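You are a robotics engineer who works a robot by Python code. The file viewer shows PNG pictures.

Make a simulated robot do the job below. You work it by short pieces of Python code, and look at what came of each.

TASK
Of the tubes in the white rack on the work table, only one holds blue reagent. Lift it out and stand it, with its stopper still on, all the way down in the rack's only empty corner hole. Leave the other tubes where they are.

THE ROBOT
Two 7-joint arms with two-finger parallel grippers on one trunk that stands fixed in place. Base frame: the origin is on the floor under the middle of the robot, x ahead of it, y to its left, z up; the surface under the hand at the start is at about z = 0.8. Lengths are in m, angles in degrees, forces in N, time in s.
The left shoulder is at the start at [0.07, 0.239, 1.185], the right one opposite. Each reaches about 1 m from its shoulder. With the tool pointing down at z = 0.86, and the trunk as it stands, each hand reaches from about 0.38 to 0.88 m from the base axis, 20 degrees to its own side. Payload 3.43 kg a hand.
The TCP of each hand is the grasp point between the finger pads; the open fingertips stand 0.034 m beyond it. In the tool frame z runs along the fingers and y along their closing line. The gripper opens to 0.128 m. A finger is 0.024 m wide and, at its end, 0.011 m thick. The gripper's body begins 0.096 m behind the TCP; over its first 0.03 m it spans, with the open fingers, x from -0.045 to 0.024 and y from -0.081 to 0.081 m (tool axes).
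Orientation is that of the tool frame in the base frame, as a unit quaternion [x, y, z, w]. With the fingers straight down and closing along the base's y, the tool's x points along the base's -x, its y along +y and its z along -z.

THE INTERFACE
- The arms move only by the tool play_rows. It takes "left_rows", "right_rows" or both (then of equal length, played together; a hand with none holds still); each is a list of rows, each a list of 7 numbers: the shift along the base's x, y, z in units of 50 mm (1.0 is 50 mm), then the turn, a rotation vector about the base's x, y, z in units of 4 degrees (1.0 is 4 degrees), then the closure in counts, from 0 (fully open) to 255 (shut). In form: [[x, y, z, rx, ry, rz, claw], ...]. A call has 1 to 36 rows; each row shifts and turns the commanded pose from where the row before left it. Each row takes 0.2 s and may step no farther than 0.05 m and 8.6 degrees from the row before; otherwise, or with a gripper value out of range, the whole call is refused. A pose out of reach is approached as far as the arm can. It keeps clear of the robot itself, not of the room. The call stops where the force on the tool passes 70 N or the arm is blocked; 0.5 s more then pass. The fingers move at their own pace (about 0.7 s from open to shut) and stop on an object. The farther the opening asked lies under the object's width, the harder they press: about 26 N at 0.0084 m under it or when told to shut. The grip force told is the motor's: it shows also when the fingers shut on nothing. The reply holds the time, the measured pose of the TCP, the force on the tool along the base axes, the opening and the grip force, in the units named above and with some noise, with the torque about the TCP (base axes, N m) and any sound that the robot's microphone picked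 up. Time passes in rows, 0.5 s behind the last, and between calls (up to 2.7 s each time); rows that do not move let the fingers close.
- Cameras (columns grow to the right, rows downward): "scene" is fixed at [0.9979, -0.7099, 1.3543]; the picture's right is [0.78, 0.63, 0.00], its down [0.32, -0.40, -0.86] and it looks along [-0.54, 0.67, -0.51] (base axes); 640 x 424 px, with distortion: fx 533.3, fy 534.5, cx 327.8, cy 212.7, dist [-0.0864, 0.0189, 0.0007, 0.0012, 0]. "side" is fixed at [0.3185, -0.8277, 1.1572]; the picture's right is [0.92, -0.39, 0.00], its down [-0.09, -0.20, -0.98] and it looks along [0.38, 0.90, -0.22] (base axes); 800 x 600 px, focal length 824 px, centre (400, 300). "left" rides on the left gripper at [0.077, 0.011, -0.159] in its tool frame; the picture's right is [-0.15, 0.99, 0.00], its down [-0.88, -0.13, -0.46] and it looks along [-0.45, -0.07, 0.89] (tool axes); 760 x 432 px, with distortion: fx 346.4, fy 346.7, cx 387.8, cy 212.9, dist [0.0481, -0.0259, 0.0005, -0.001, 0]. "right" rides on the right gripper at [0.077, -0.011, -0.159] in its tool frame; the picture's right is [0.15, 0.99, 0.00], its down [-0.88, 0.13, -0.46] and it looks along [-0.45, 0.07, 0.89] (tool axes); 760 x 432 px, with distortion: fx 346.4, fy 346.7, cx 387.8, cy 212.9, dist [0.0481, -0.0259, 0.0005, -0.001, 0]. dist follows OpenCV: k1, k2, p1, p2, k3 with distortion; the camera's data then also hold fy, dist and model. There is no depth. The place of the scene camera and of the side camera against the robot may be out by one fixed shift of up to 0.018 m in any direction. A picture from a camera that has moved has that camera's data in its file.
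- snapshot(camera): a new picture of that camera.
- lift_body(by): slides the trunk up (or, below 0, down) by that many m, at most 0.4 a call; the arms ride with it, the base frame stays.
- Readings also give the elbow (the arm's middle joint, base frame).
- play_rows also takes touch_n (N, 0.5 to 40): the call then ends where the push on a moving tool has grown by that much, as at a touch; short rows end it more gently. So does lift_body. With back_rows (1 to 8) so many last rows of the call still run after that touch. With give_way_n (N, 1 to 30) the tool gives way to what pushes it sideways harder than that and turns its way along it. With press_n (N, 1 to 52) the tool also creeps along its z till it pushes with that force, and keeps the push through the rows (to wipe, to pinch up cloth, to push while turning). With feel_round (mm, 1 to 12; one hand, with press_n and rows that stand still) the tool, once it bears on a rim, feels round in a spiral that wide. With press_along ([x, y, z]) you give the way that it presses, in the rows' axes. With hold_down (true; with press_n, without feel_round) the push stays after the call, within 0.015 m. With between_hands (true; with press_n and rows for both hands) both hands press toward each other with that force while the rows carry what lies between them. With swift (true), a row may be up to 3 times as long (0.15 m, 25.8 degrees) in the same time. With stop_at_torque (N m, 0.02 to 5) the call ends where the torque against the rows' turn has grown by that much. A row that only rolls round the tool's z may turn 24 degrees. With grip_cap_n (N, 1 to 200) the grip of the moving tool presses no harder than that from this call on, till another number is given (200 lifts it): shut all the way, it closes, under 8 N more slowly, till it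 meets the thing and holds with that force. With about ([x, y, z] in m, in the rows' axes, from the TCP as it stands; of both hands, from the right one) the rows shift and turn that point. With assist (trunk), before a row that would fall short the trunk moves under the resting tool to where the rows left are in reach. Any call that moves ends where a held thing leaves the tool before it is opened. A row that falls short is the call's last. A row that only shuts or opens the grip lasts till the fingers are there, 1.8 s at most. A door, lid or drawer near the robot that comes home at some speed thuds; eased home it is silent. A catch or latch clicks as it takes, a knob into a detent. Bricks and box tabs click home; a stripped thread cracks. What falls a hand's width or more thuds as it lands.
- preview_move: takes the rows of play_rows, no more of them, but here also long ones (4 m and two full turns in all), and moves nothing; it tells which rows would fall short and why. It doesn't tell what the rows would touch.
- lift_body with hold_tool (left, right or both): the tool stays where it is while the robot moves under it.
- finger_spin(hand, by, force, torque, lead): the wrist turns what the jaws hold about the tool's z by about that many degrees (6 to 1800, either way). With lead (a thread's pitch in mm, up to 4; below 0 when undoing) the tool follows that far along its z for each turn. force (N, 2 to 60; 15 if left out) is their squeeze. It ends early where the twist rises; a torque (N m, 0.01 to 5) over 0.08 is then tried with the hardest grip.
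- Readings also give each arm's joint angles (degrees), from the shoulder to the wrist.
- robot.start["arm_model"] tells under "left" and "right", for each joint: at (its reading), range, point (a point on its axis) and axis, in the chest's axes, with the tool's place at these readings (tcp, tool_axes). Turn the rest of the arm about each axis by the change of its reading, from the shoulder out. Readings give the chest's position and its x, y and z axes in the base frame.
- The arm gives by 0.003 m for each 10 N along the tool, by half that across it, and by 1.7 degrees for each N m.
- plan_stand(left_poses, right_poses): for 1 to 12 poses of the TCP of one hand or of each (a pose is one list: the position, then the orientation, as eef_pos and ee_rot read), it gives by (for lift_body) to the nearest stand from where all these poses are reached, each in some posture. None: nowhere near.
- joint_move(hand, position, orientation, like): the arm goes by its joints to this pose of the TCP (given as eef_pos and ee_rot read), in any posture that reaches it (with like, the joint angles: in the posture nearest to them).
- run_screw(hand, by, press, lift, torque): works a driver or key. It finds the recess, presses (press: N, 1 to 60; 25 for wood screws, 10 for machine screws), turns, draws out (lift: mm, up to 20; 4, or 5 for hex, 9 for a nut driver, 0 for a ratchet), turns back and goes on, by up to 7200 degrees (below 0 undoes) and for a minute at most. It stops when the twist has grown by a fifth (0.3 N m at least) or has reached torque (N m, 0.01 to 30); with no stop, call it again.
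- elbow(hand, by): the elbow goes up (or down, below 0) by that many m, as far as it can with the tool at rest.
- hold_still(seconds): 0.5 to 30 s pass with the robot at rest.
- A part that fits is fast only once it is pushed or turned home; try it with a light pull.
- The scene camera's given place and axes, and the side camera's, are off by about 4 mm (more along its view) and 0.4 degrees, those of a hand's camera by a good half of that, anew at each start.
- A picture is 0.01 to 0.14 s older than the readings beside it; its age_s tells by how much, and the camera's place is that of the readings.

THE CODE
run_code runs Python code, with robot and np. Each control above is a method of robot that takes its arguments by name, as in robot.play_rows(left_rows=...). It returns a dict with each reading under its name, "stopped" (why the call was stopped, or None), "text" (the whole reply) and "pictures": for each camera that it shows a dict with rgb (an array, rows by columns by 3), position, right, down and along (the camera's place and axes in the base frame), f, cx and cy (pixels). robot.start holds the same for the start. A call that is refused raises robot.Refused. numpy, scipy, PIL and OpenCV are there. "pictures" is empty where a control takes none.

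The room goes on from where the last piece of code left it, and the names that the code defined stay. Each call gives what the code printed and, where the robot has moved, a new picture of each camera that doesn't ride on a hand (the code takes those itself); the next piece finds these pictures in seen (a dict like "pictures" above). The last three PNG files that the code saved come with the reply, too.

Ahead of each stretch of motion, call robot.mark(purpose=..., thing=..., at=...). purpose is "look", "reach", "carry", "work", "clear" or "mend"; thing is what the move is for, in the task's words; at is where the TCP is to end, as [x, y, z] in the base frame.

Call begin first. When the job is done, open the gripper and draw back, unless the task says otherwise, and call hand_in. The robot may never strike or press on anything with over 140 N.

Request:
begin()

```text
The code runs in /workdir/runs/start0.
time: 0.0
left_eef_pos: [0.6167, 0.1443, 1.0528]
left_ee_rot: [0.0, 1.0, 0.0, 0.0]
left_force: [-0.7, 0.3, -1.7]
left_moment: [0.0, -0.01, 0.0]
left_opening: 0.1282
left_gripper_force: 0.0
left_joint angles: [83.7, 28.4, -63.5, 97.4, 87.0, -113.9, 67.1]
left_elbow: [0.46, 0.4156, 1.1568]
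right_eef_pos: [0.5678, -0.4478, 1.1228]
right_ee_rot: [0.0, 1.0, 0.0, -0.001]
right_force: [-0.5, -0.8, 0.2]
right_moment: [0.01, 0.0, 0.03]
right_opening: 0.128
right_gripper_force: 0.2
right_joint angles: [94.2, 61.5, -67.9, 96.5, -84.8, 115.2, -143.4]
right_elbow: [0.2989, -0.6029, 1.2137]
trunk travel left (down, up): [-0.665, 0.275]
chest position: [0.0046, -0.0014, 1.1837]
chest axes: [[1.0, -0.0002, -0.0042], [0.0002, 1.0, 0.0011], [0.0042, -0.0011, 1.0]]
at 0 s; pictures: scene, side
```

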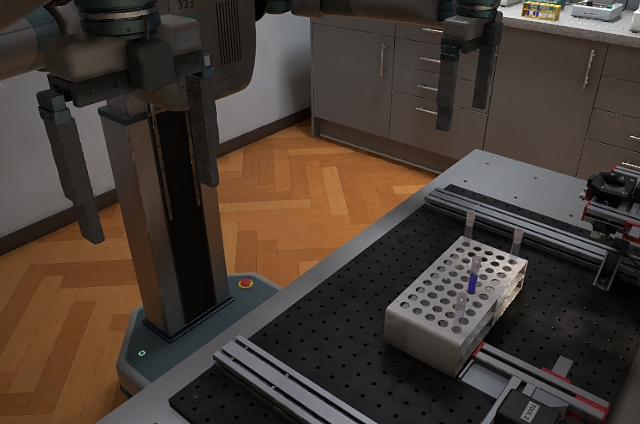

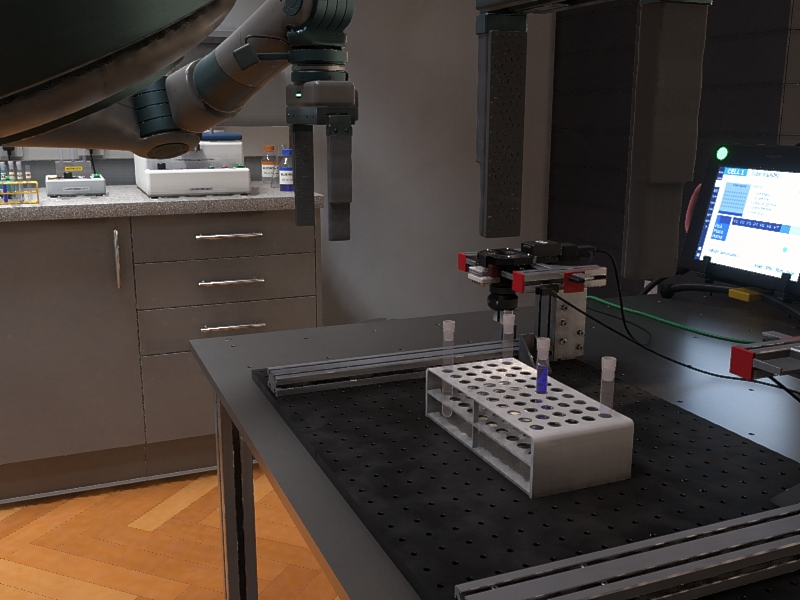

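```python
from PIL import Image
import cv2
P={}
for c in ['scene','side','left','right']:
    r=robot.snapshot(camera=c)
    p=r['pictures'][c]; P[c]=p
    print(c,{k:v for k,v in p.items() if k!='rgb'})
    Image.fromarray(p['rgb']).save(f'{c}0.png')
def crop(p,box,s,name):
    im=Image.fromarray(p['rgb']).crop(box); im=im.resize((im.width*s,im.height*s),Image.BICUBIC); im.save(name)
crop(P['scene'],(370,195,550,385),6,'c1.png')
crop(P['side'],(410,300,650,510),5,'c2.png')
print(robot.start.keys())
```

```text
scene {'position': array([ 0.9979, -0.7099,  1.3543]), 'right': array([0.7777, 0.6286, 0.    ]), 'down': array([ 0.3223, -0.3987, -0.8586]), 'along': array([-0.5397,  0.6677, -0.5127]), 'f': 533.3, 'cx': 327.8, 'cy': 212.7, 'fy': 534.5, 'dist': array([-0.0864,  0.0189,  0.0007,  0.0012,  0.    ]), 'model': 'radial', 'age_s': 0.035}
side {'position': array([ 0.3185, -0.8277,  1.1572]), 'right': array([ 0.9207, -0.3903,  0.    ]), 'down': array([-0.0858, -0.2025, -0.9755]), 'along': array([ 0.3807,  0.8982, -0.22  ]), 'f': 824.2, 'cx': 400.0, 'cy': 300.0, 'age_s': 0.05}
left {'position': array([0.539 , 0.1566, 1.212 ]), 'right': array([0.1448, 0.9894, 0.001 ]), 'down': array([ 0.8815, -0.1295,  0.4541]), 'along': array([ 0.4495, -0.0649, -0.8909]), 'f': 346.4, 'cx': 387.8, 'cy': 212.9, 'fy': 346.7, 'dist': array([ 0.0481, -0.0259,  0.0005, -0.001 ,  0.    ]), 'model': 'radial', 'age_s': 0.04}
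right {'position': array([ 0.4911, -0.46  ,  1.2821]), 'right': array([-1.466e-01,  9.892e-01, -2.000e-04]), 'down': array([0.8801, 0.1305, 0.4564]), 'along': array([ 0.4514,  0.0667, -0.8897]), 'f': 346.4, 'cx': 387.8, 'cy': 212.9, 'fy': 346.7, 'dist': array([ 0.0481, -0.0259,  0.0005, -0.001 ,  0.    ]), 'model': 'radial', 'age_s': 0.053}
dict_keys(['stopped', 'text', 'time', 'left_eef_pos', 'left_ee_rot', 'left_force', 'left_moment', 'left_opening', 'left_gripper_force', 'left_joint angles', 'left_elbow', 'right_eef_pos', 'right_ee_rot', 'right_force', 'right_moment', 'right_opening', 'right_gripper_force', 'right_joint angles', 'right_elbow', 'trunk travel left (down, up)', 'chest position', 'chest axes', 'pictures', 'arm_model'])
at 0 s; pictures: right0.png, c1.png, c2.png
```

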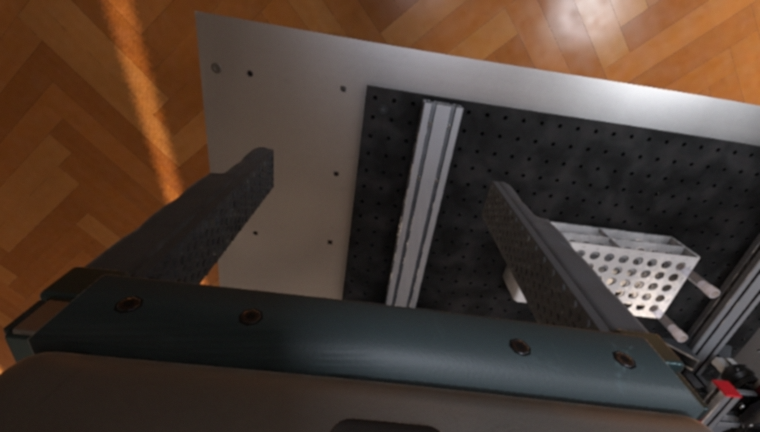

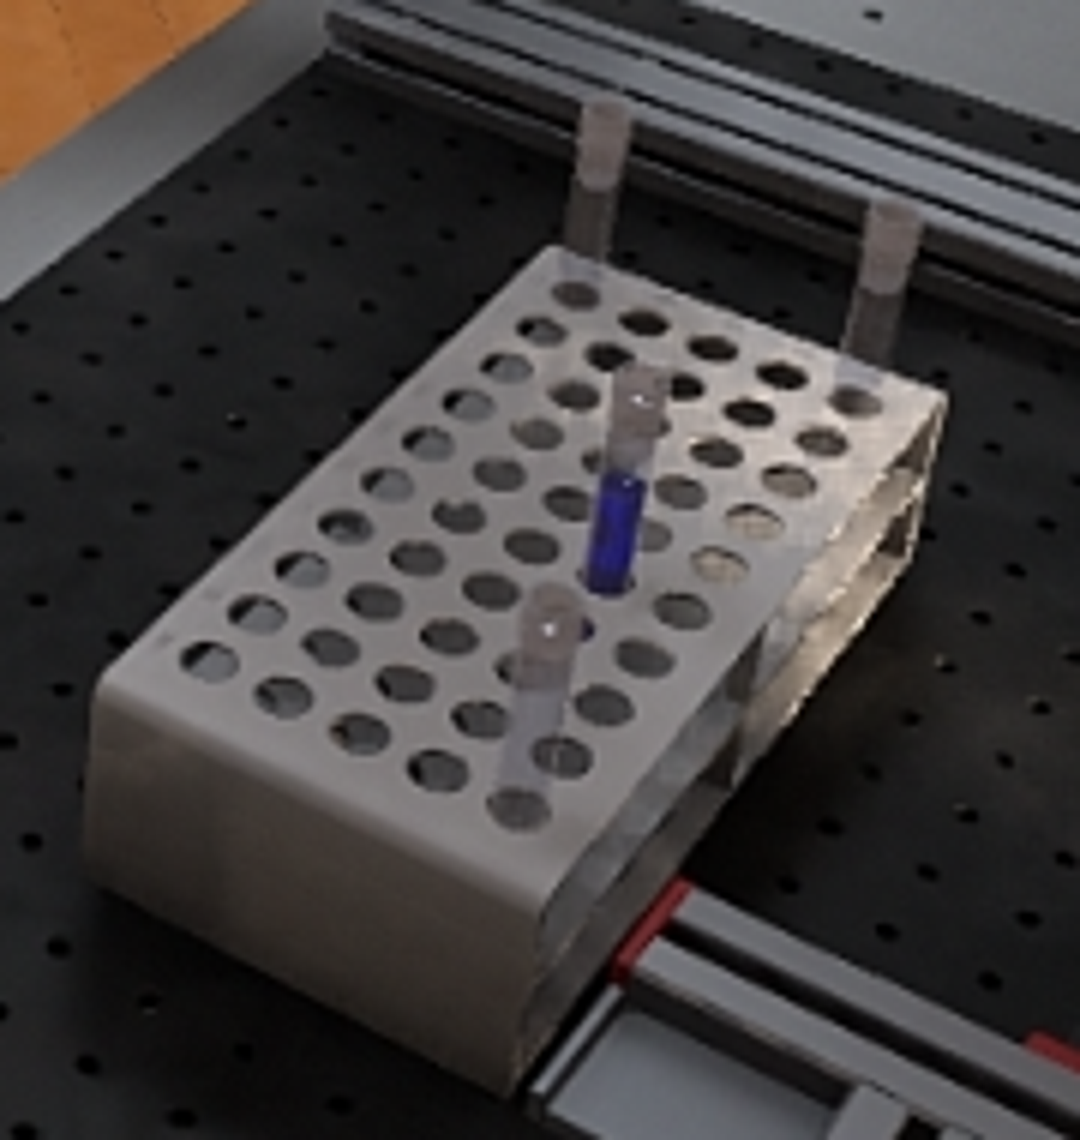

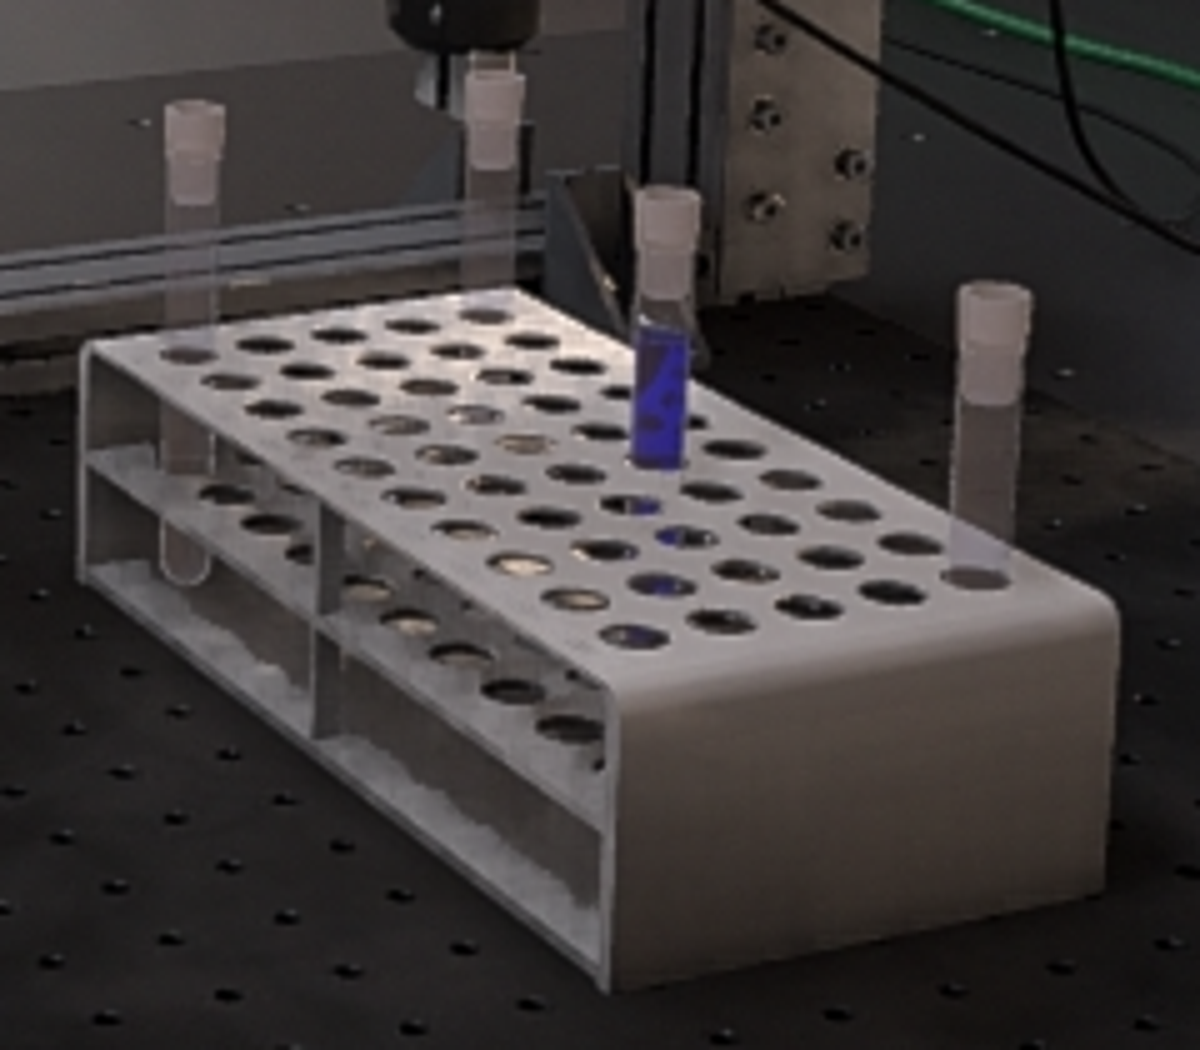

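View /workdir/runs/start0/left0.png

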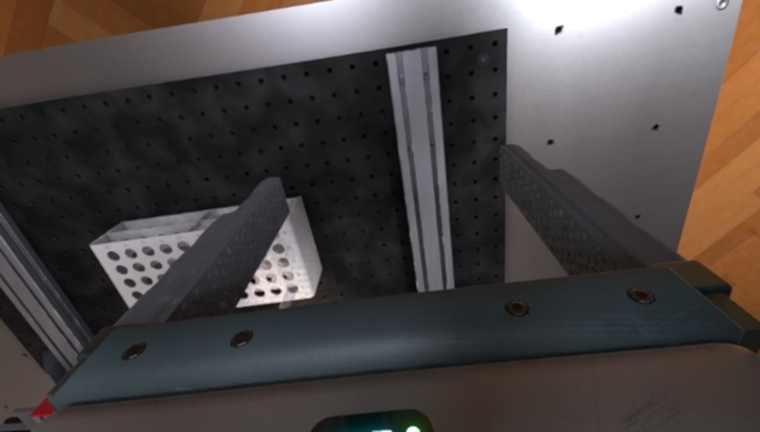

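```python
from scipy.optimize import least_squares
from scipy.spatial.transform import Rotation as Rot
def proj(p,X,dp=np.zeros(3),dr=np.zeros(3)):
    X=np.atleast_2d(X)
    R=np.array([p['right'],p['down'],p['along']])@Rot.from_rotvec(dr).as_matrix().T
    c=(X-p['position']-dp)@R.T
    x=c[:,0]/c[:,2];y=c[:,1]/c[:,2]
    if 'dist' in p:
        k1,k2,p1,p2,k3=p['dist'];r2=x*x+y*y;k=1+k1*r2+k2*r2**2+k3*r2**3
        x,y=x*k+2*p1*x*y+p2*(r2+2*x*x),y*k+p1*(r2+2*y*y)+2*p2*x*y
    return np.c_[p['cx']+p['f']*x,p['cy']+p.get('fy',p['f'])*y]
def ray(p,uv,dr=np.zeros(3)):
    K=np.array([[p['f'],0,p['cx']],[0,p.get('fy',p['f']),p['cy']],[0,0,1]])
    n=cv2.undistortPoints(np.array(uv,float).reshape(-1,1,2),K,np.array(p.get('dist',np.zeros(5)),float)).reshape(-1,2)
    R=np.array([p['right'],p['down'],p['along']])@Rot.from_rotvec(dr).as_matrix().T
    d=np.c_[n,np.ones(len(n))]@R
    return d/np.linalg.norm(d,axis=1)[:,None]
sc={(0,0):(210,661),(0,1):(284,696),(0,2):(360,733),(0,3):(438,770),(0,4):(518,808),(1,0):(257,613),(2,0):(302,568),(3,0):(345,525),(4,0):(387,483),(5,0):(428,442),(6,0):(468,403),(7,0):(505,367),(8,0):(541,330),(9,0):(576,294),(9,1):(644,321),(9,2):(713,348),(9,3):(783,375),(9,4):(856,402),(8,4):(822,440),(7,4):(789,481),(6,4):(755,521),(5,4):(720,565),(4,4):(682,610),(3,4):(644,657),(2,4):(604,706),(1,4):(562,757)}
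sd={(0,0):(634,636),(0,1):(722,621),(0,2):(809,606),(0,3):(893,592),(0,4):(976,577),(1,0):(575,599),(2,0):(519,563),(3,0):(465,529),(4,0):(414,497),(5,0):(364,466),(6,0):(318,437),(7,0):(273,408),(8,0):(231,381),(9,0):(189,354),(9,1):(265,344),(9,2):(339,335),(9,3):(412,325),(9,4):(485,315),(1,4):(911,544),(2,4):(849,511),(3,4):(791,479),(4,4):(735,449)}
def unc(uv,o,s): return (np.array(uv)+0.5)/s-0.5+np.array(o)
sc={k:unc(v,(370,195),6) for k,v in sc.items()}; sd={k:unc(v,(410,300),5) for k,v in sd.items()}
def grid(g,ij):
    ij=np.atleast_2d(np.array(ij,float));a=g[3]
    u=np.array([-np.sin(a),np.cos(a),0]);v=np.array([np.cos(a),np.sin(a),0])
    return g[:3]+ij[:,:1]*g[4]*u+ij[:,1:]*g[5]*v
def res(g):
    return np.r_[(proj(P['scene'],grid(g,list(sc)))-np.array(list(sc.values()))).ravel(),(proj(P['side'],grid(g,list(sd)))-np.array(list(sd.values()))).ravel()]
s=least_squares(res,[0.65,-0.15,0.86,0,0.02,0.02]);g0=s.x;print(g0,np.degrees(g0[3]),np.std(s.fun))
print(grid(g0,[(0,0),(4,3),(9,0),(9,4),(0,4)]))
for c,box in (('left',(80,180,340,320)),('right',(490,205,750,355))):
    S=5
    im=np.array(Image.fromarray(P[c]['rgb']).crop(box).resize(((box[2]-box[0])*S,(box[3]-box[1])*S),Image.BICUBIC))
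    for i in range(10):
        for j in range(5):
            uv=(proj(P[c],grid(g0,(i,j)))[0]-box[:2]+0.5)*S-0.5
            cv2.circle(im,tuple(int(round(t)) for t in uv),2,(255,0,0),-1)
    Image.fromarray(im).save(c+'_o.png')
```

```text
[ 0.72401231 -0.20217129  0.86862247  0.00487936  0.02107465  0.01972054] 0.2795665510551515 0.2696262714007951
[[ 0.72401231 -0.20217129  0.86862247]
 [ 0.78276191 -0.117585    0.86862247]
 [ 0.72308684 -0.01250166  0.86862247]
 [ 0.80196806 -0.01211676  0.86862247]
 [ 0.80289354 -0.20178639  0.86862247]]
at 0 s; pictures: left_o.png, right_o.png
```

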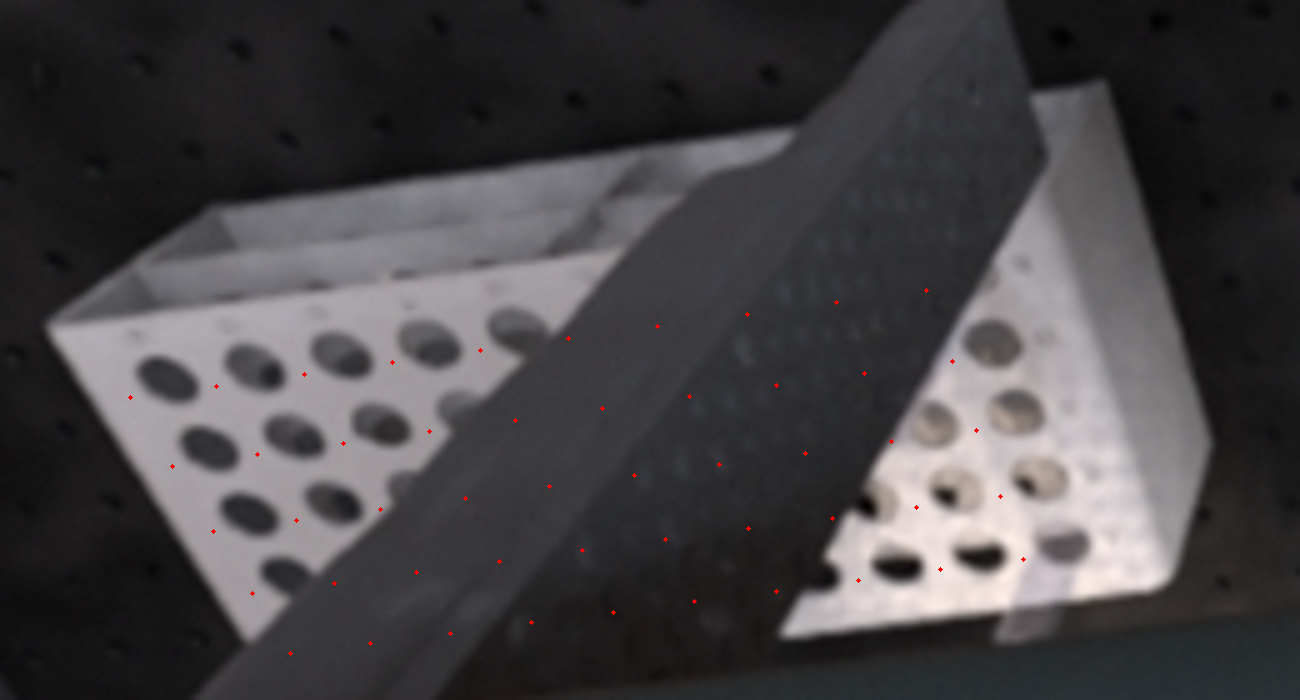

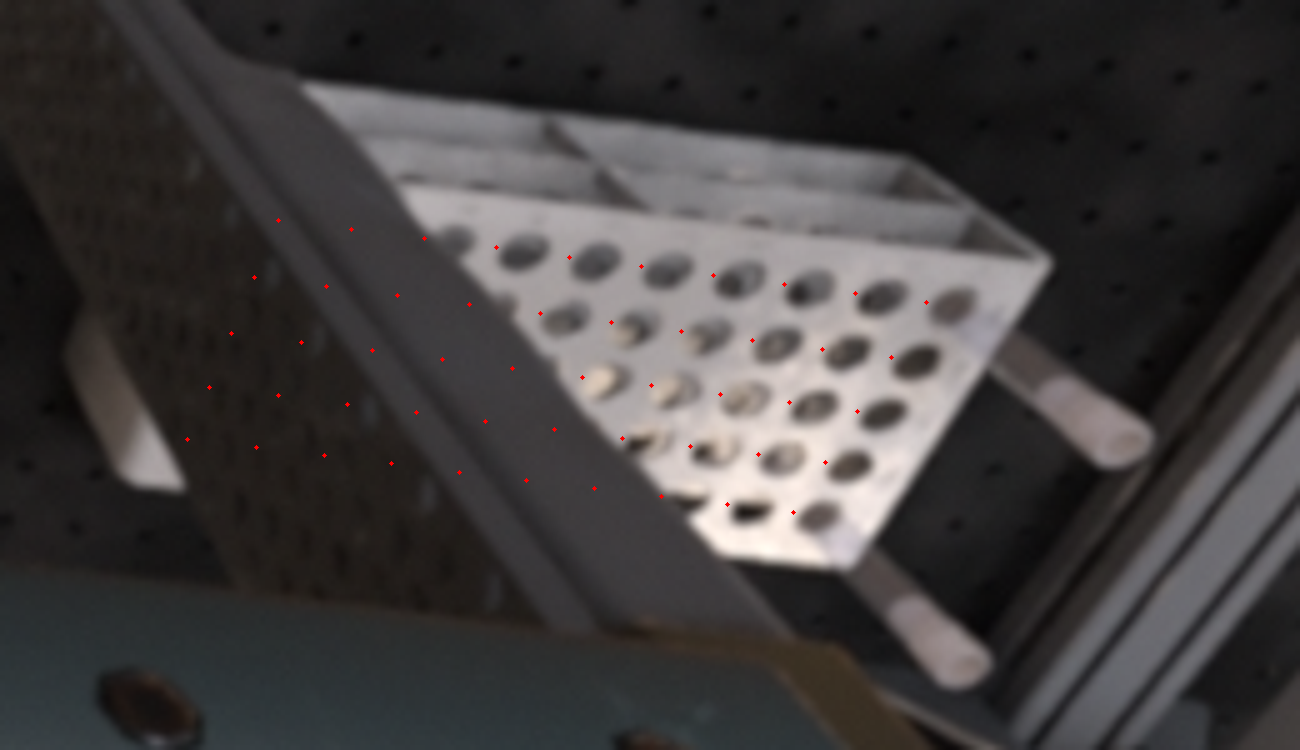

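```python
lf={(0,0):(167,379),(1,0):(255,367),(2,0):(341,355),(3,0):(429,343),(4,0):(518,331),(0,1):(209,448),(1,1):(294,436),(2,1):(381,425),(0,2):(249,514),(1,2):(333,503),(9,1):(993,343),(9,2):(1016,412),(9,3):(1040,479),(9,4):(1063,544),(8,3):(956,490),(8,2):(932,424)}
rt={(3,0):(524,252),(4,0):(596,261),(5,0):(668,270),(6,0):(739,279),(7,0):(810,288),(8,0):(881,297),(9,0):(953,306),(9,1):(917,361),(9,2):(883,414),(9,3):(850,466),(9,4):(819,516),(8,1):(847,353),(7,1):(777,344),(4,1):(566,318),(8,2):(814,406),(8,3):(782,458)}
lf={k:unc(v,(80,180),5) for k,v in lf.items()}; rt={k:unc(v,(490,205),5) for k,v in rt.items()}
obs={'scene':sc,'side':sd,'left':lf,'right':rt}
def camoff(x,c):
    k=list(obs).index(c);o=x[9+6*k:15+6*k]
    return (o[:3]+(x[6:9] if k<2 else 0)),o[3:]
def res(x):
    r=[x[6:9]/0.009]
    for k,c in enumerate(obs):
        dp,dr=camoff(x,c)
        r.append((proj(P[c],grid(x,list(obs[c])),dp,dr)-np.array(list(obs[c].values()))).ravel()/0.25)
        o=x[9+6*k:15+6*k];f=1 if k<2 else .55
        r+= [o[:3]/(0.003*f),o[3:]/np.radians(0.3*f)]
    return np.concatenate(r)
s=least_squares(res,np.r_[g0,np.zeros(27)],x_scale=0.01);x1=s.x
np.set_printoptions(precision=4,suppress=True)
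print(x1[:9],np.std(s.fun));print(x1[9:].reshape(4,6));print(np.sqrt(np.diag(np.linalg.inv(s.jac.T@s.jac)))[:9])
print(grid(x1,[(0,0),(4,3),(9,0),(9,4),(0,4)]))
def tri(l):
    A=np.zeros((3,3));b=np.zeros(3)
    for o,d in l:
        M=np.eye(3)-np.outer(d,d);A+=M;b+=M@o
    X=np.linalg.solve(A,b)
    return X,[round(np.linalg.norm(np.cross(X-o,d)),4) for o,d in l]
def R1(c,uv):
    dp,dr=camoff(x1,c);return P[c]['position']+dp,ray(P[c],uv,dr)[0]
for n,a,b in [('blue top',(642,381),(668,195)),('04',(553,603),(995,292)),('90',(606,112),(195,106)),('94',(893,215),(495,75)),('rack bottom 00',(87,875),(610,992)),('rack bottom 04',(513,1098),(1105,890))]:
    print(n,tri([R1('scene',unc(a,(370,195),6)),R1('side',unc(b,(410,300),5))]))
print('red',tri([R1('scene',(483,342)),R1('side',(732,346))]))
print('red far',tri([R1('scene',(586,206)),R1('side',(517,275))]))
crop(P['side'],(515,325,575,405),12,'c2.png')
crop(P['scene'],(440,300,640,424),5,'c1.png')
crop(P['side'],(420,310,480,430),9,'c3.png')
```

```text
[ 0.7229 -0.1928  0.8681  0.0064  0.0211  0.0198 -0.0033  0.0068  0.0027] 0.4103802375715091
[[-0.0001  0.0028  0.0001 -0.0026 -0.003  -0.0019]
 [-0.0003 -0.0021  0.0002 -0.0032 -0.0013  0.0014]
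 [ 0.0016 -0.0002 -0.0005 -0.0017 -0.0006  0.0008]
 [-0.0014 -0.      0.0004  0.0013  0.001   0.0008]]
[0.0017 0.0013 0.0021 0.0019 0.0001 0.0001 0.0029 0.0032 0.0029]
[[ 0.7229 -0.1928  0.8681]
 [ 0.7818 -0.1079  0.8681]
 [ 0.7217 -0.0025  0.8681]
 [ 0.8009 -0.002   0.8681]
 [ 0.8021 -0.1923  0.8681]]
blue top (array([ 0.7819, -0.1082,  0.9267]), [np.float64(0.0005), np.float64(0.0005)])
04 (array([ 0.8021, -0.1932,  0.9269]), [np.float64(0.0004), np.float64(0.0004)])
90 (array([ 0.722 , -0.0037,  0.9272]), [np.float64(0.0006), np.float64(0.0006)])
94 (array([ 0.8007, -0.0039,  0.9272]), [np.float64(0.0006), np.float64(0.0006)])
rack bottom 00 (array([ 0.7073, -0.2139,  0.8068]), [np.float64(0.0002), np.float64(0.0002)])
rack bottom 04 (array([ 0.8209, -0.2141,  0.8076]), [np.float64(0.0003), np.float64(0.0003)])
red (array([ 0.8678, -0.2825,  0.9556]), [np.float64(0.0004), np.float64(0.0004)])
red far (array([0.8678, 0.0907, 0.952 ]), [np.float64(0.0012), np.float64(0.0012)])
at 0 s; pictures: c2.png, c1.png, c3.png
```

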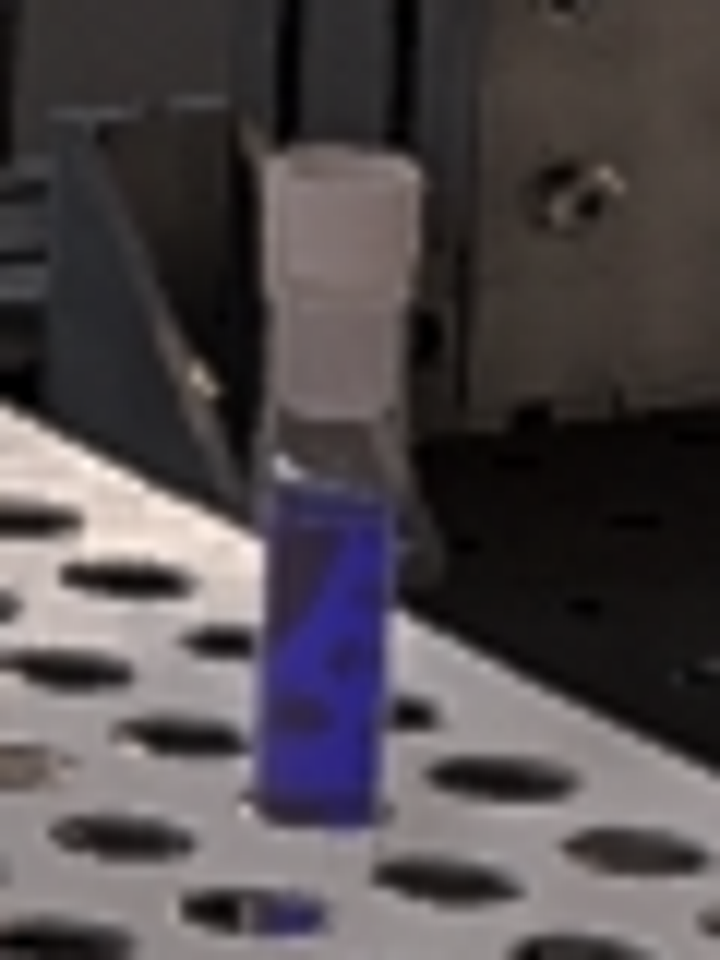

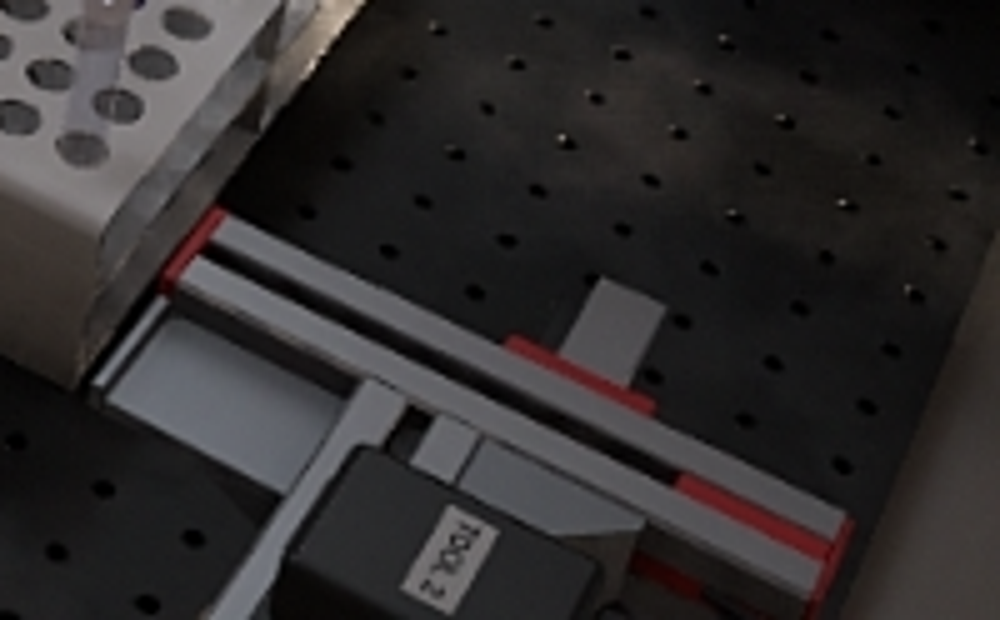

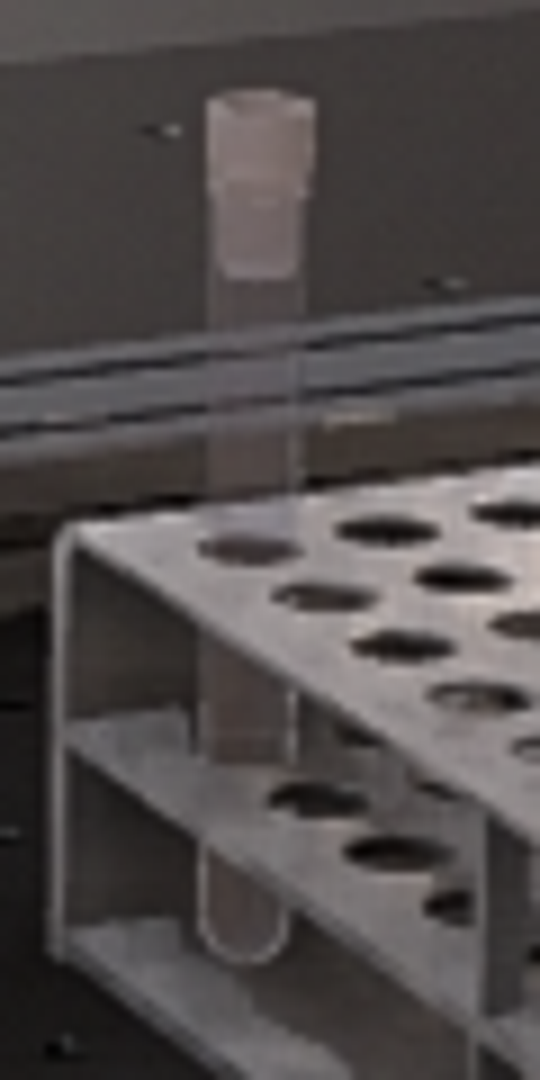

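```python
Rdown=Rot.from_quat([0,1,0,0])
def ori(tilt,yaw): return Rot.from_euler('z',yaw,degrees=True)*Rot.from_euler('y',-tilt,degrees=True)*Rdown
def ease(n):
    t=np.linspace(0,1,n+1);return t*t*(3-2*t)
def rows_from(ps,Rs,cl):
    return [list(map(float,np.r_[(ps[i+1]-ps[i])/0.05,np.degrees((Rs[i+1]*Rs[i].inv()).as_rotvec())/4,round(cl[i+1])])) for i in range(len(ps)-1)]
def line(p0,R0,p1,R1_,c0,c1,n,via=None):
    e=ease(n);rv=(R1_*R0.inv()).as_rotvec();p0=np.array(p0);p1=np.array(p1)
    ps=[p0+(p1-p0)*t if via is None else (1-t)**2*p0+2*t*(1-t)*np.array(via)+t*t*p1 for t in e]
    return rows_from(ps,[Rot.from_rotvec(rv*t)*R0 for t in e],[c0+(c1-c0)*t for t in e])
st=robot.start
tube=np.array([0.7818,-0.108,0.8955]);hole=grid(x1,(0,0))[0]
for yaw in (10,20):
    Rg=ori(60,yaw);zt=Rg.apply([0,0,1]);G=tube-0.012*zt;pre=G-0.05*zt
    rows=line(st['right_eef_pos'],Rot.from_quat(st['right_ee_rot']),pre,Rg,0,175,16,via=pre-0.12*zt)
    ext=[list(np.r_[d/0.05,0,0,0,175]) for d in (G-pre,np.array([0,0,0.075]),np.r_[(hole-tube)[:2],0],np.array([0,0,-0.075]),-0.08*zt)]
    r=robot.preview_move(right_rows=rows+[[float(v) for v in e] for e in ext]);print(yaw,r['text'])
print(st['arm_model']['right'])
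crop(P['side'],(450,0,730,300),3,'c1.png')
crop(P['side'],(230,0,400,250),4,'c2.png')
crop(P['scene'],(0,0,260,260),4,'c3.png')
```

```text
10 right hand would fall short: row 17, 20, 21 (row 17: joint 5 at its end (1 is at the shoulder); short by 0.042 m and 1.0 degrees; another posture of the arm reaches the last pose; with assist the robot looks for a place from which the rows are in reach)
20 every row is in reach
{'at': [94.22, 61.51, -67.88, 96.53, -84.77, 115.25, -143.4], 'range': [[-66.0, 170.0], [-23.0, 147.0], [-147.0, 147.0], [2.0, 144.0], [-164.0, 164.0], [-115.0, 115.0], [-172.0, 172.0]], 'point': [[0.065, -0.162, 0.0008], [0.065, -0.2382, 0.0009], [0.1261, -0.3511, 0.0058], [0.2942, -0.6003, 0.0315], [0.3904, -0.569, 0.0808], [0.556, -0.4456, 0.1795], [0.5564, -0.4456, 0.1245]], 'axis': [[0.0, -1.0, 0.0011], [0.0779, -0.0011, -0.997], [0.4755, -0.8789, 0.0381], [-0.4022, -0.1787, 0.898], [0.7233, 0.5394, 0.4312], [-0.5957, 0.8032, -0.0055], [0.0074, -0.0013, -1.0]], 'slides': [False, False, False, False, False, False, False], 'tcp': [0.5577, -0.4459, -0.0565], 'tool_axes': [[-1.0, 0.0006, -0.0074], [0.0006, 1.0, -0.0013], [0.0074, -0.0013, -1.0]]}
at 0 s; pictures: scene, side, c1.png, c2.png, c3.png
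```

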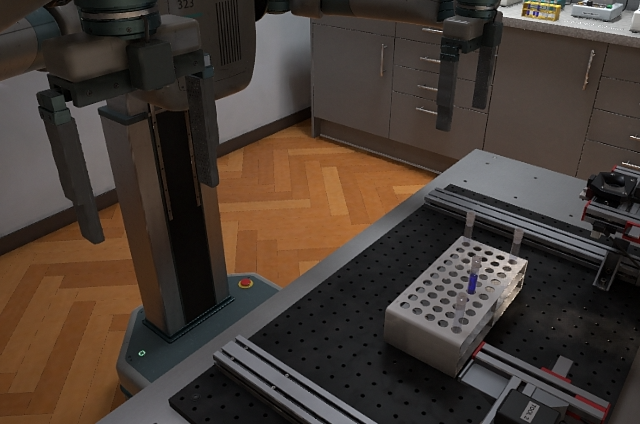

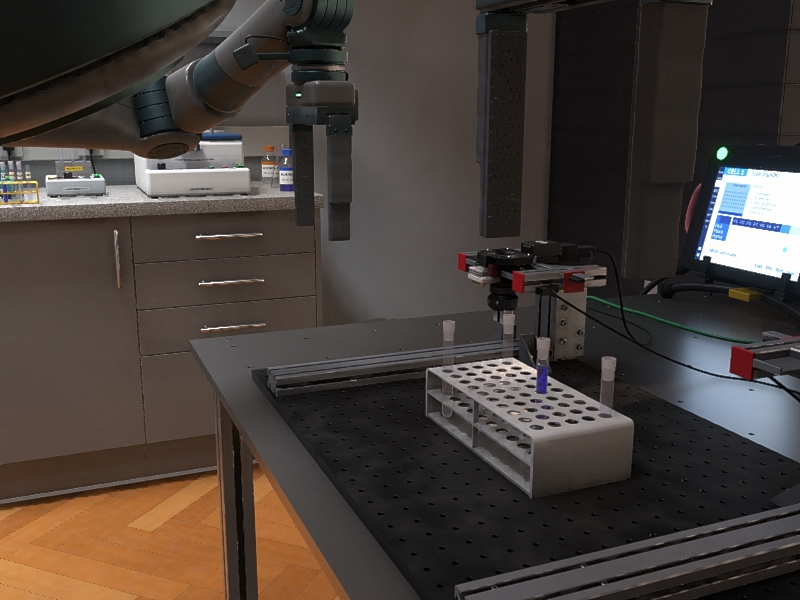

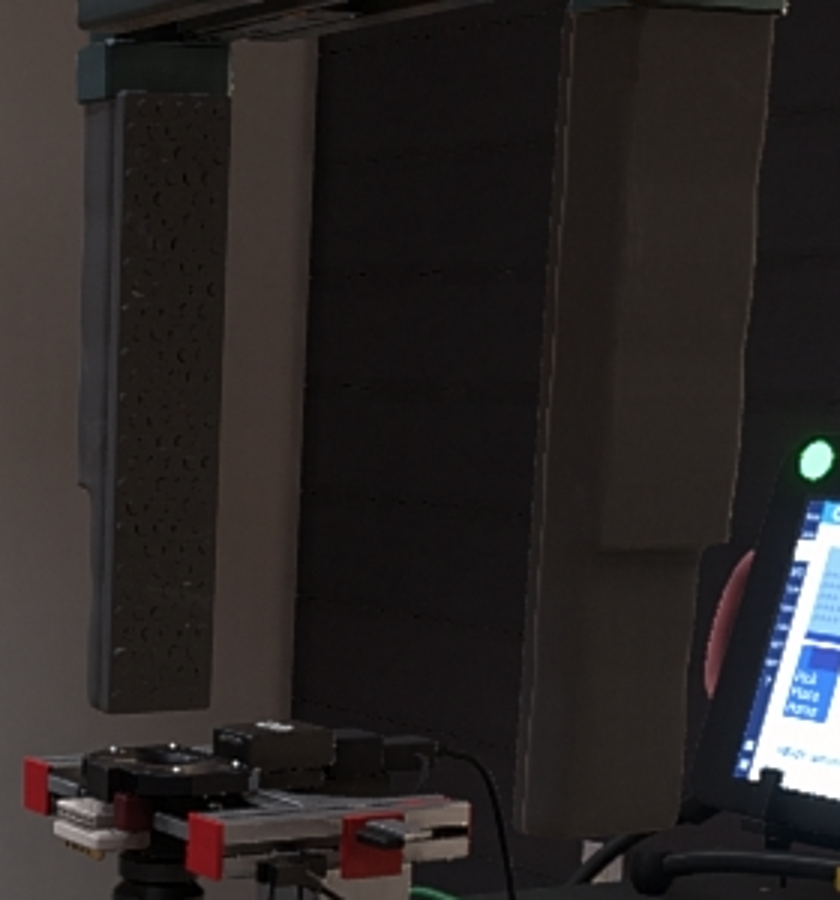

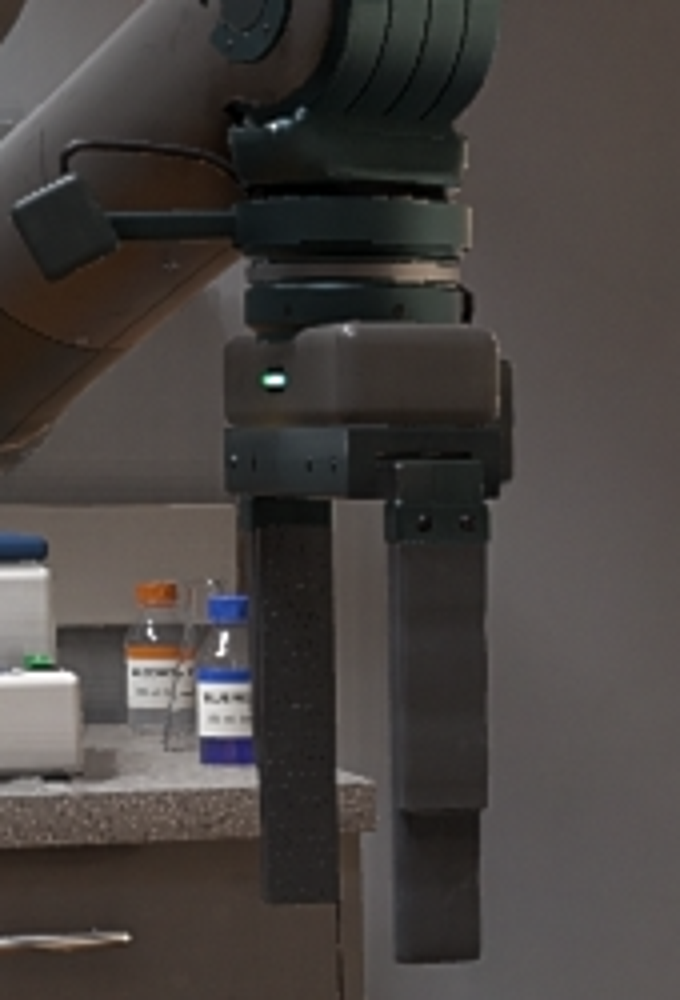

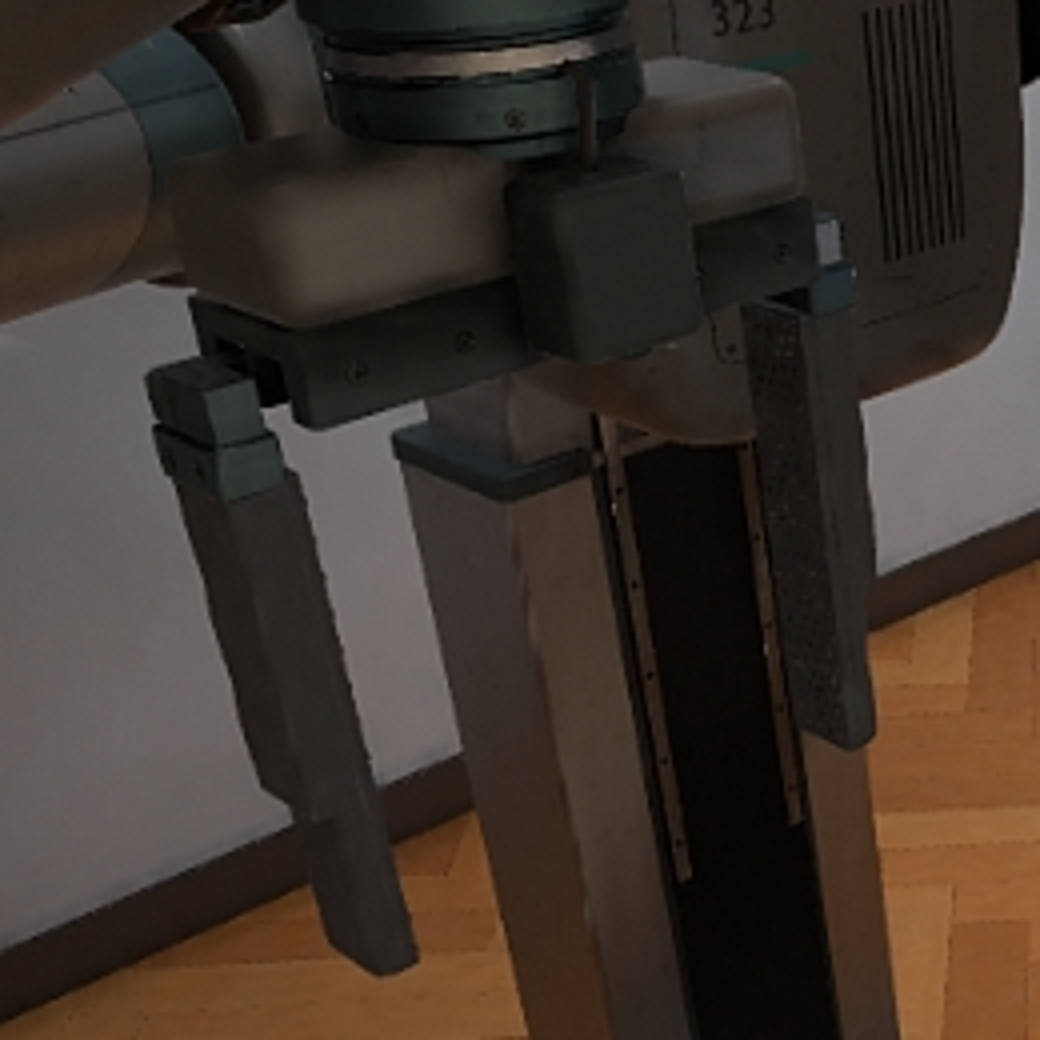

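```python
am=st['arm_model']['right']
def fk(q):
    R=np.eye(3);t=np.zeros(3);pts=[]
    for k in range(7):
        p=np.array(am['point'][k]);a=np.array(am['axis'][k]);pts.append(R@p+t)
        Rk=Rot.from_rotvec(a/np.linalg.norm(a)*np.radians(q[k]-am['at'][k])).as_matrix()
        t=t+R@(p-Rk@p);R=R@Rk
    C=np.array(st['chest axes']).T;c=np.array(st['chest position'])
    return C@(R@am['tcp']+t)+c,Rot.from_matrix(C@R@np.array(am['tool_axes']).T),np.array(pts)@C.T+c
def ik(p,R,q0):
    f=lambda q:(lambda a:np.r_[(a[0]-p)*1000,(a[1]*R.inv()).as_rotvec()*300,(q-q0)*0.02])(fk(q))
    return least_squares(f,q0).x
for tilt,yaw in ((60,20),(60,30),(60,40),(55,30),(55,40)):
    Rg=ori(tilt,yaw);zt=Rg.apply([0,0,1]);G=tube-0.012*zt
    q=np.array(am['at']);p0=np.array(st['right_eef_pos']);rv=(Rg*Rdown.inv()).as_rotvec()
    for t in np.linspace(0,1,12): q=ik(p0+(G-p0)*t,Rot.from_rotvec(rv*t)*Rdown,q)
    print(tilt,yaw,q.round(),fk(q)[2][3])
    q=ik(G+np.r_[(hole-tube)[:2],0],Rg,q);print('     ',q.round(),fk(q)[2][3])
    pre=G-0.05*zt
    rows=line(st['right_eef_pos'],Rot.from_quat(st['right_ee_rot']),pre,Rg,0,175,16,via=pre-0.12*zt)
    ext=[list(np.r_[d/0.05,0,0,0,175]) for d in (G-pre,np.array([0,0,0.075]),np.r_[(hole-tube)[:2],0],np.array([0,0,-0.075]),-0.08*zt)]
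    print(robot.preview_move(right_rows=rows+[[float(v) for v in e] for e in ext])['text'])
def tipc(r,h):
    R=Rot.from_quat(r[h+'_ee_rot']);o=r[h+'_opening']/2
    return np.array(r[h+'_eef_pos'])+R.apply([[sx*0.012,sy*(o+t),0.034] for sy in(-1,1) for t in (0,0.011) for sx in(-1,1)])
def over(p,box,S,X,dp=np.zeros(3),dr=np.zeros(3),gam=0.7):
    im=np.array(Image.fromarray(p['rgb']).crop(box).resize(((box[2]-box[0])*S,(box[3]-box[1])*S),Image.BICUBIC))
    im=(255*(im/255)**gam).astype(np.uint8)
    for uv in (proj(p,X,dp,dr)-box[:2]+0.5)*S-0.5: cv2.circle(im,tuple(int(round(t)) for t in uv),2,(255,0,0),-1)
    return im
X=np.r_[tipc(st,'left'),tipc(st,'right')]
a=np.hstack([over(P['side'],b,6,X,*camoff(x1,'side')) for b in((285,200,360,260),(465,200,540,260),(615,240,690,300))])
b=np.hstack([over(P['scene'],b,6,X,*camoff(x1,'scene')) for b in((425,85,500,145),(170,150,245,210),(55,200,130,260))])
Image.fromarray(np.vstack([a,b])).save('c1.png')
```

```text
60 20 [  60.   35.  -72.  101. -160.   52. -124.] [ 0.392  -0.4623  1.008 ]
      [  56.   49.  -71.  113. -160.   50. -122.] [ 0.3272 -0.5433  1.0228]
every row is in reach
60 30 [  59.   38.  -69.   99. -148.   42. -140.] [ 0.3818 -0.477   1.0088]
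      [  55.   51.  -68.  110. -147.   38. -139.] [ 0.315  -0.5553  1.0268]
every row is in reach
60 40 [  60.   39.  -69.   94. -129.   34. -161.] [ 0.3795 -0.4865  1.018 ]
      [  57.   53.  -69.  105. -125.   30. -163.] [ 0.3128 -0.5626  1.0386]
every row is in reach
55 30 [  62.   37.  -71.   98. -142.   46. -142.] [ 0.3935 -0.4725  1.0247]
      [  59.   51.  -70.  109. -140.   43. -142.] [ 0.3275 -0.5516  1.0401]
every row is in reach
55 40 [  62.   38.  -70.   94. -125.   40. -163.] [ 0.3899 -0.4804  1.0293]
      [  59.   52.  -69.  104. -122.   36. -165.] [ 0.3234 -0.5575  1.0459]
every row is in reach
at 0 s; pictures: scene, side, c1.png
```

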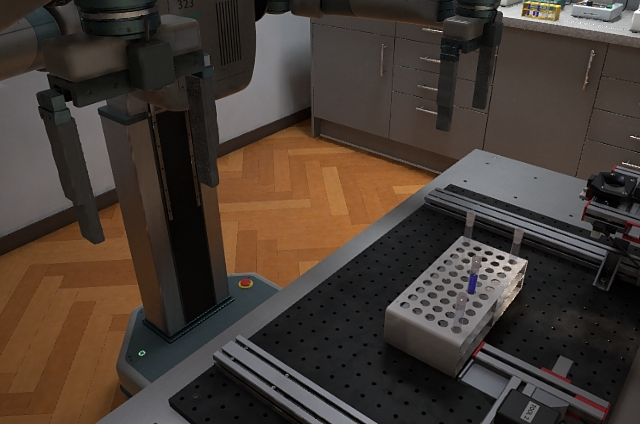

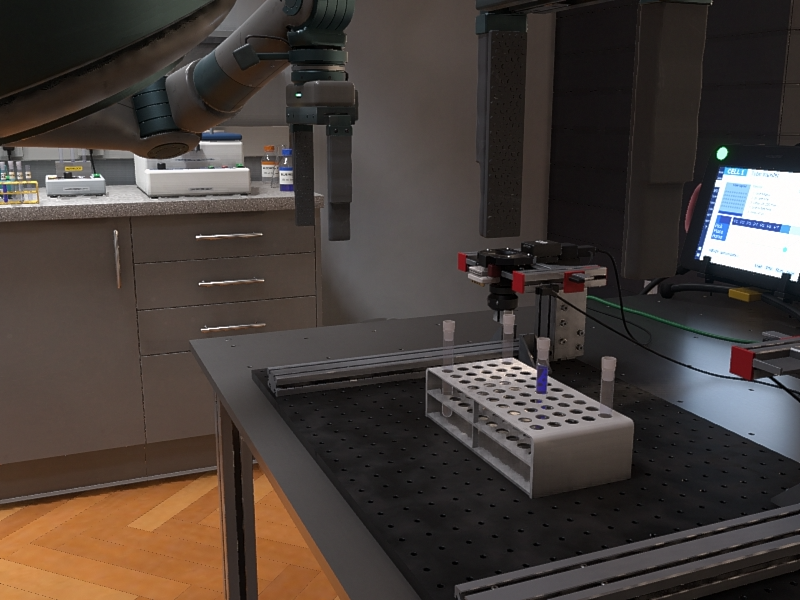

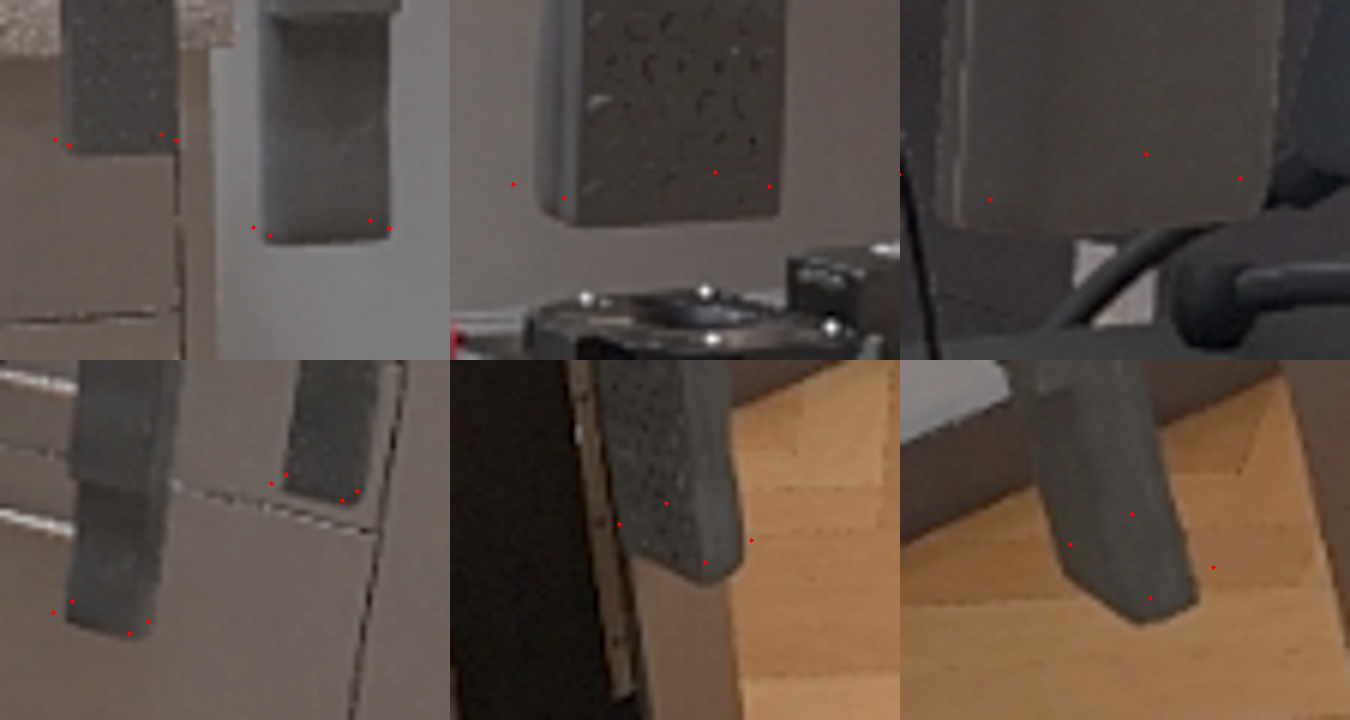

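```python
TL,TR=tipc(st,'left'),tipc(st,'right')
# index: 0,1 = -y finger inner(+X,-X base); 2,3 outer; 4,5 = +y finger inner; 6,7 outer
extra=[('side',TL[4],unc((179,153),(285,200),6)),('side',TL[5],unc((72,154),(285,200),6)),
('side',TL[2],unc((390,238),(285,200),6)),('side',TL[3],unc((272,244),(285,200),6)),
('side',TR[4],unc((780-450,215),(465,200),6)),('side',TR[5],unc((577-450,227),(465,200),6)),
('scene',TL[2],unc((134,640-360),(425,85),6)),('scene',TL[4],unc((346,506-360),(425,85),6)),
('scene',TR[4],unc((705-450,587-360),(170,150),6)),('scene',TR[2],unc((1141-900,627-360),(55,200),6)),('scene',TR[3],unc((1063-900,573-360),(55,200),6))]
def res2(x):
    return np.r_[res(x),np.concatenate([(proj(P[c],X,*camoff(x,c))[0]-uv)/0.8 for c,X,uv in extra])]
s=least_squares(res2,x1,x_scale=0.01);x1=s.x;print(x1[:9],s.fun[-22:]);print(grid(x1,[(0,0),(4,3)]))
tube=grid(x1,(4,3))[0]+[0,0,0.0275]
Rg=ori(60,28);zt=Rg.apply([0,0,1]);G=tube-0.012*zt;pre=G-0.05*zt
rows=line(st['right_eef_pos'],Rot.from_quat(st['right_ee_rot']),pre,Rg,0,175,16,via=pre-0.12*zt)
pv=robot.preview_move(right_rows=rows)['text'];print(pv,pre,Rg.as_quat())
assert 'every row' in pv
robot.mark(purpose='reach',thing='tube with blue reagent',at=[float(v) for v in G])
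r=robot.play_rows(right_rows=rows);print(r['text'])
r1=robot.snapshot(camera='right');H1=r1['pictures']['right'];print(r1['text'])
allh=[(i,j) for i in range(10) for j in range(5)]
Image.fromarray(over(H1,(180,30,600,330),3,np.r_[grid(x1,allh),tipc(r,'right')],gam=0.8)).save('c1.png')
```

```text
[ 0.7216 -0.1922  0.8715  0.0068  0.021   0.0197 -0.0037  0.0106  0.0055] [-0.2631 -0.5411 -0.2884  0.4035  0.508   0.5636  0.24    0.8026  0.4555
 -0.3074 -0.1934 -0.2036 -0.3898  0.3606  0.0287  0.1979 -0.7557 -0.6596
  0.5875 -0.2016  0.1662 -0.4559]
[[ 0.7216 -0.1922  0.8715]
 [ 0.7802 -0.1077  0.8715]]
every row is in reach [ 0.7328 -0.1329  0.93  ] [-0.2095  0.8403  0.121   0.4851]
time: 4.4
left_eef_pos: [0.6142, 0.1446, 1.0538]
left_ee_rot: [0.0, 1.0, 0.0, 0.0]
left_force: [0.0, -0.8, 1.0]
left_moment: [-0.02, 0.0, -0.02]
left_opening: 0.1282
left_gripper_force: 0.0
left_joint angles: [83.9, 28.3, -63.4, 97.3, 87.2, -114.2, 67.2]
left_elbow: [0.4602, 0.4143, 1.1552]
right_eef_pos: [0.7303, -0.1316, 0.9309]
right_ee_rot: [-0.209, 0.84, 0.121, 0.486]
right_force: [0.0, 0.3, 0.3]
right_moment: [-0.02, -0.04, -0.01]
right_opening: 0.0414
right_gripper_force: 0.0
right_joint angles: [67.2, 44.8, -80.1, 110.9, -154.0, 45.7, -123.2]
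right_elbow: [0.3738, -0.5175, 1.0638]
right joints allow a turn about the tool's z of: [270.0, -70.0]
trunk travel left (down, up): [-0.665, 0.275]
chest position: [0.0047, 0.0001, 1.1838]
chest axes: [[1.0, 0.0, -0.0045], [0.0, 1.0, 0.0004], [0.0045, -0.0004, 1.0]]
taken
at 4 s; pictures: scene, side, c1.png
```

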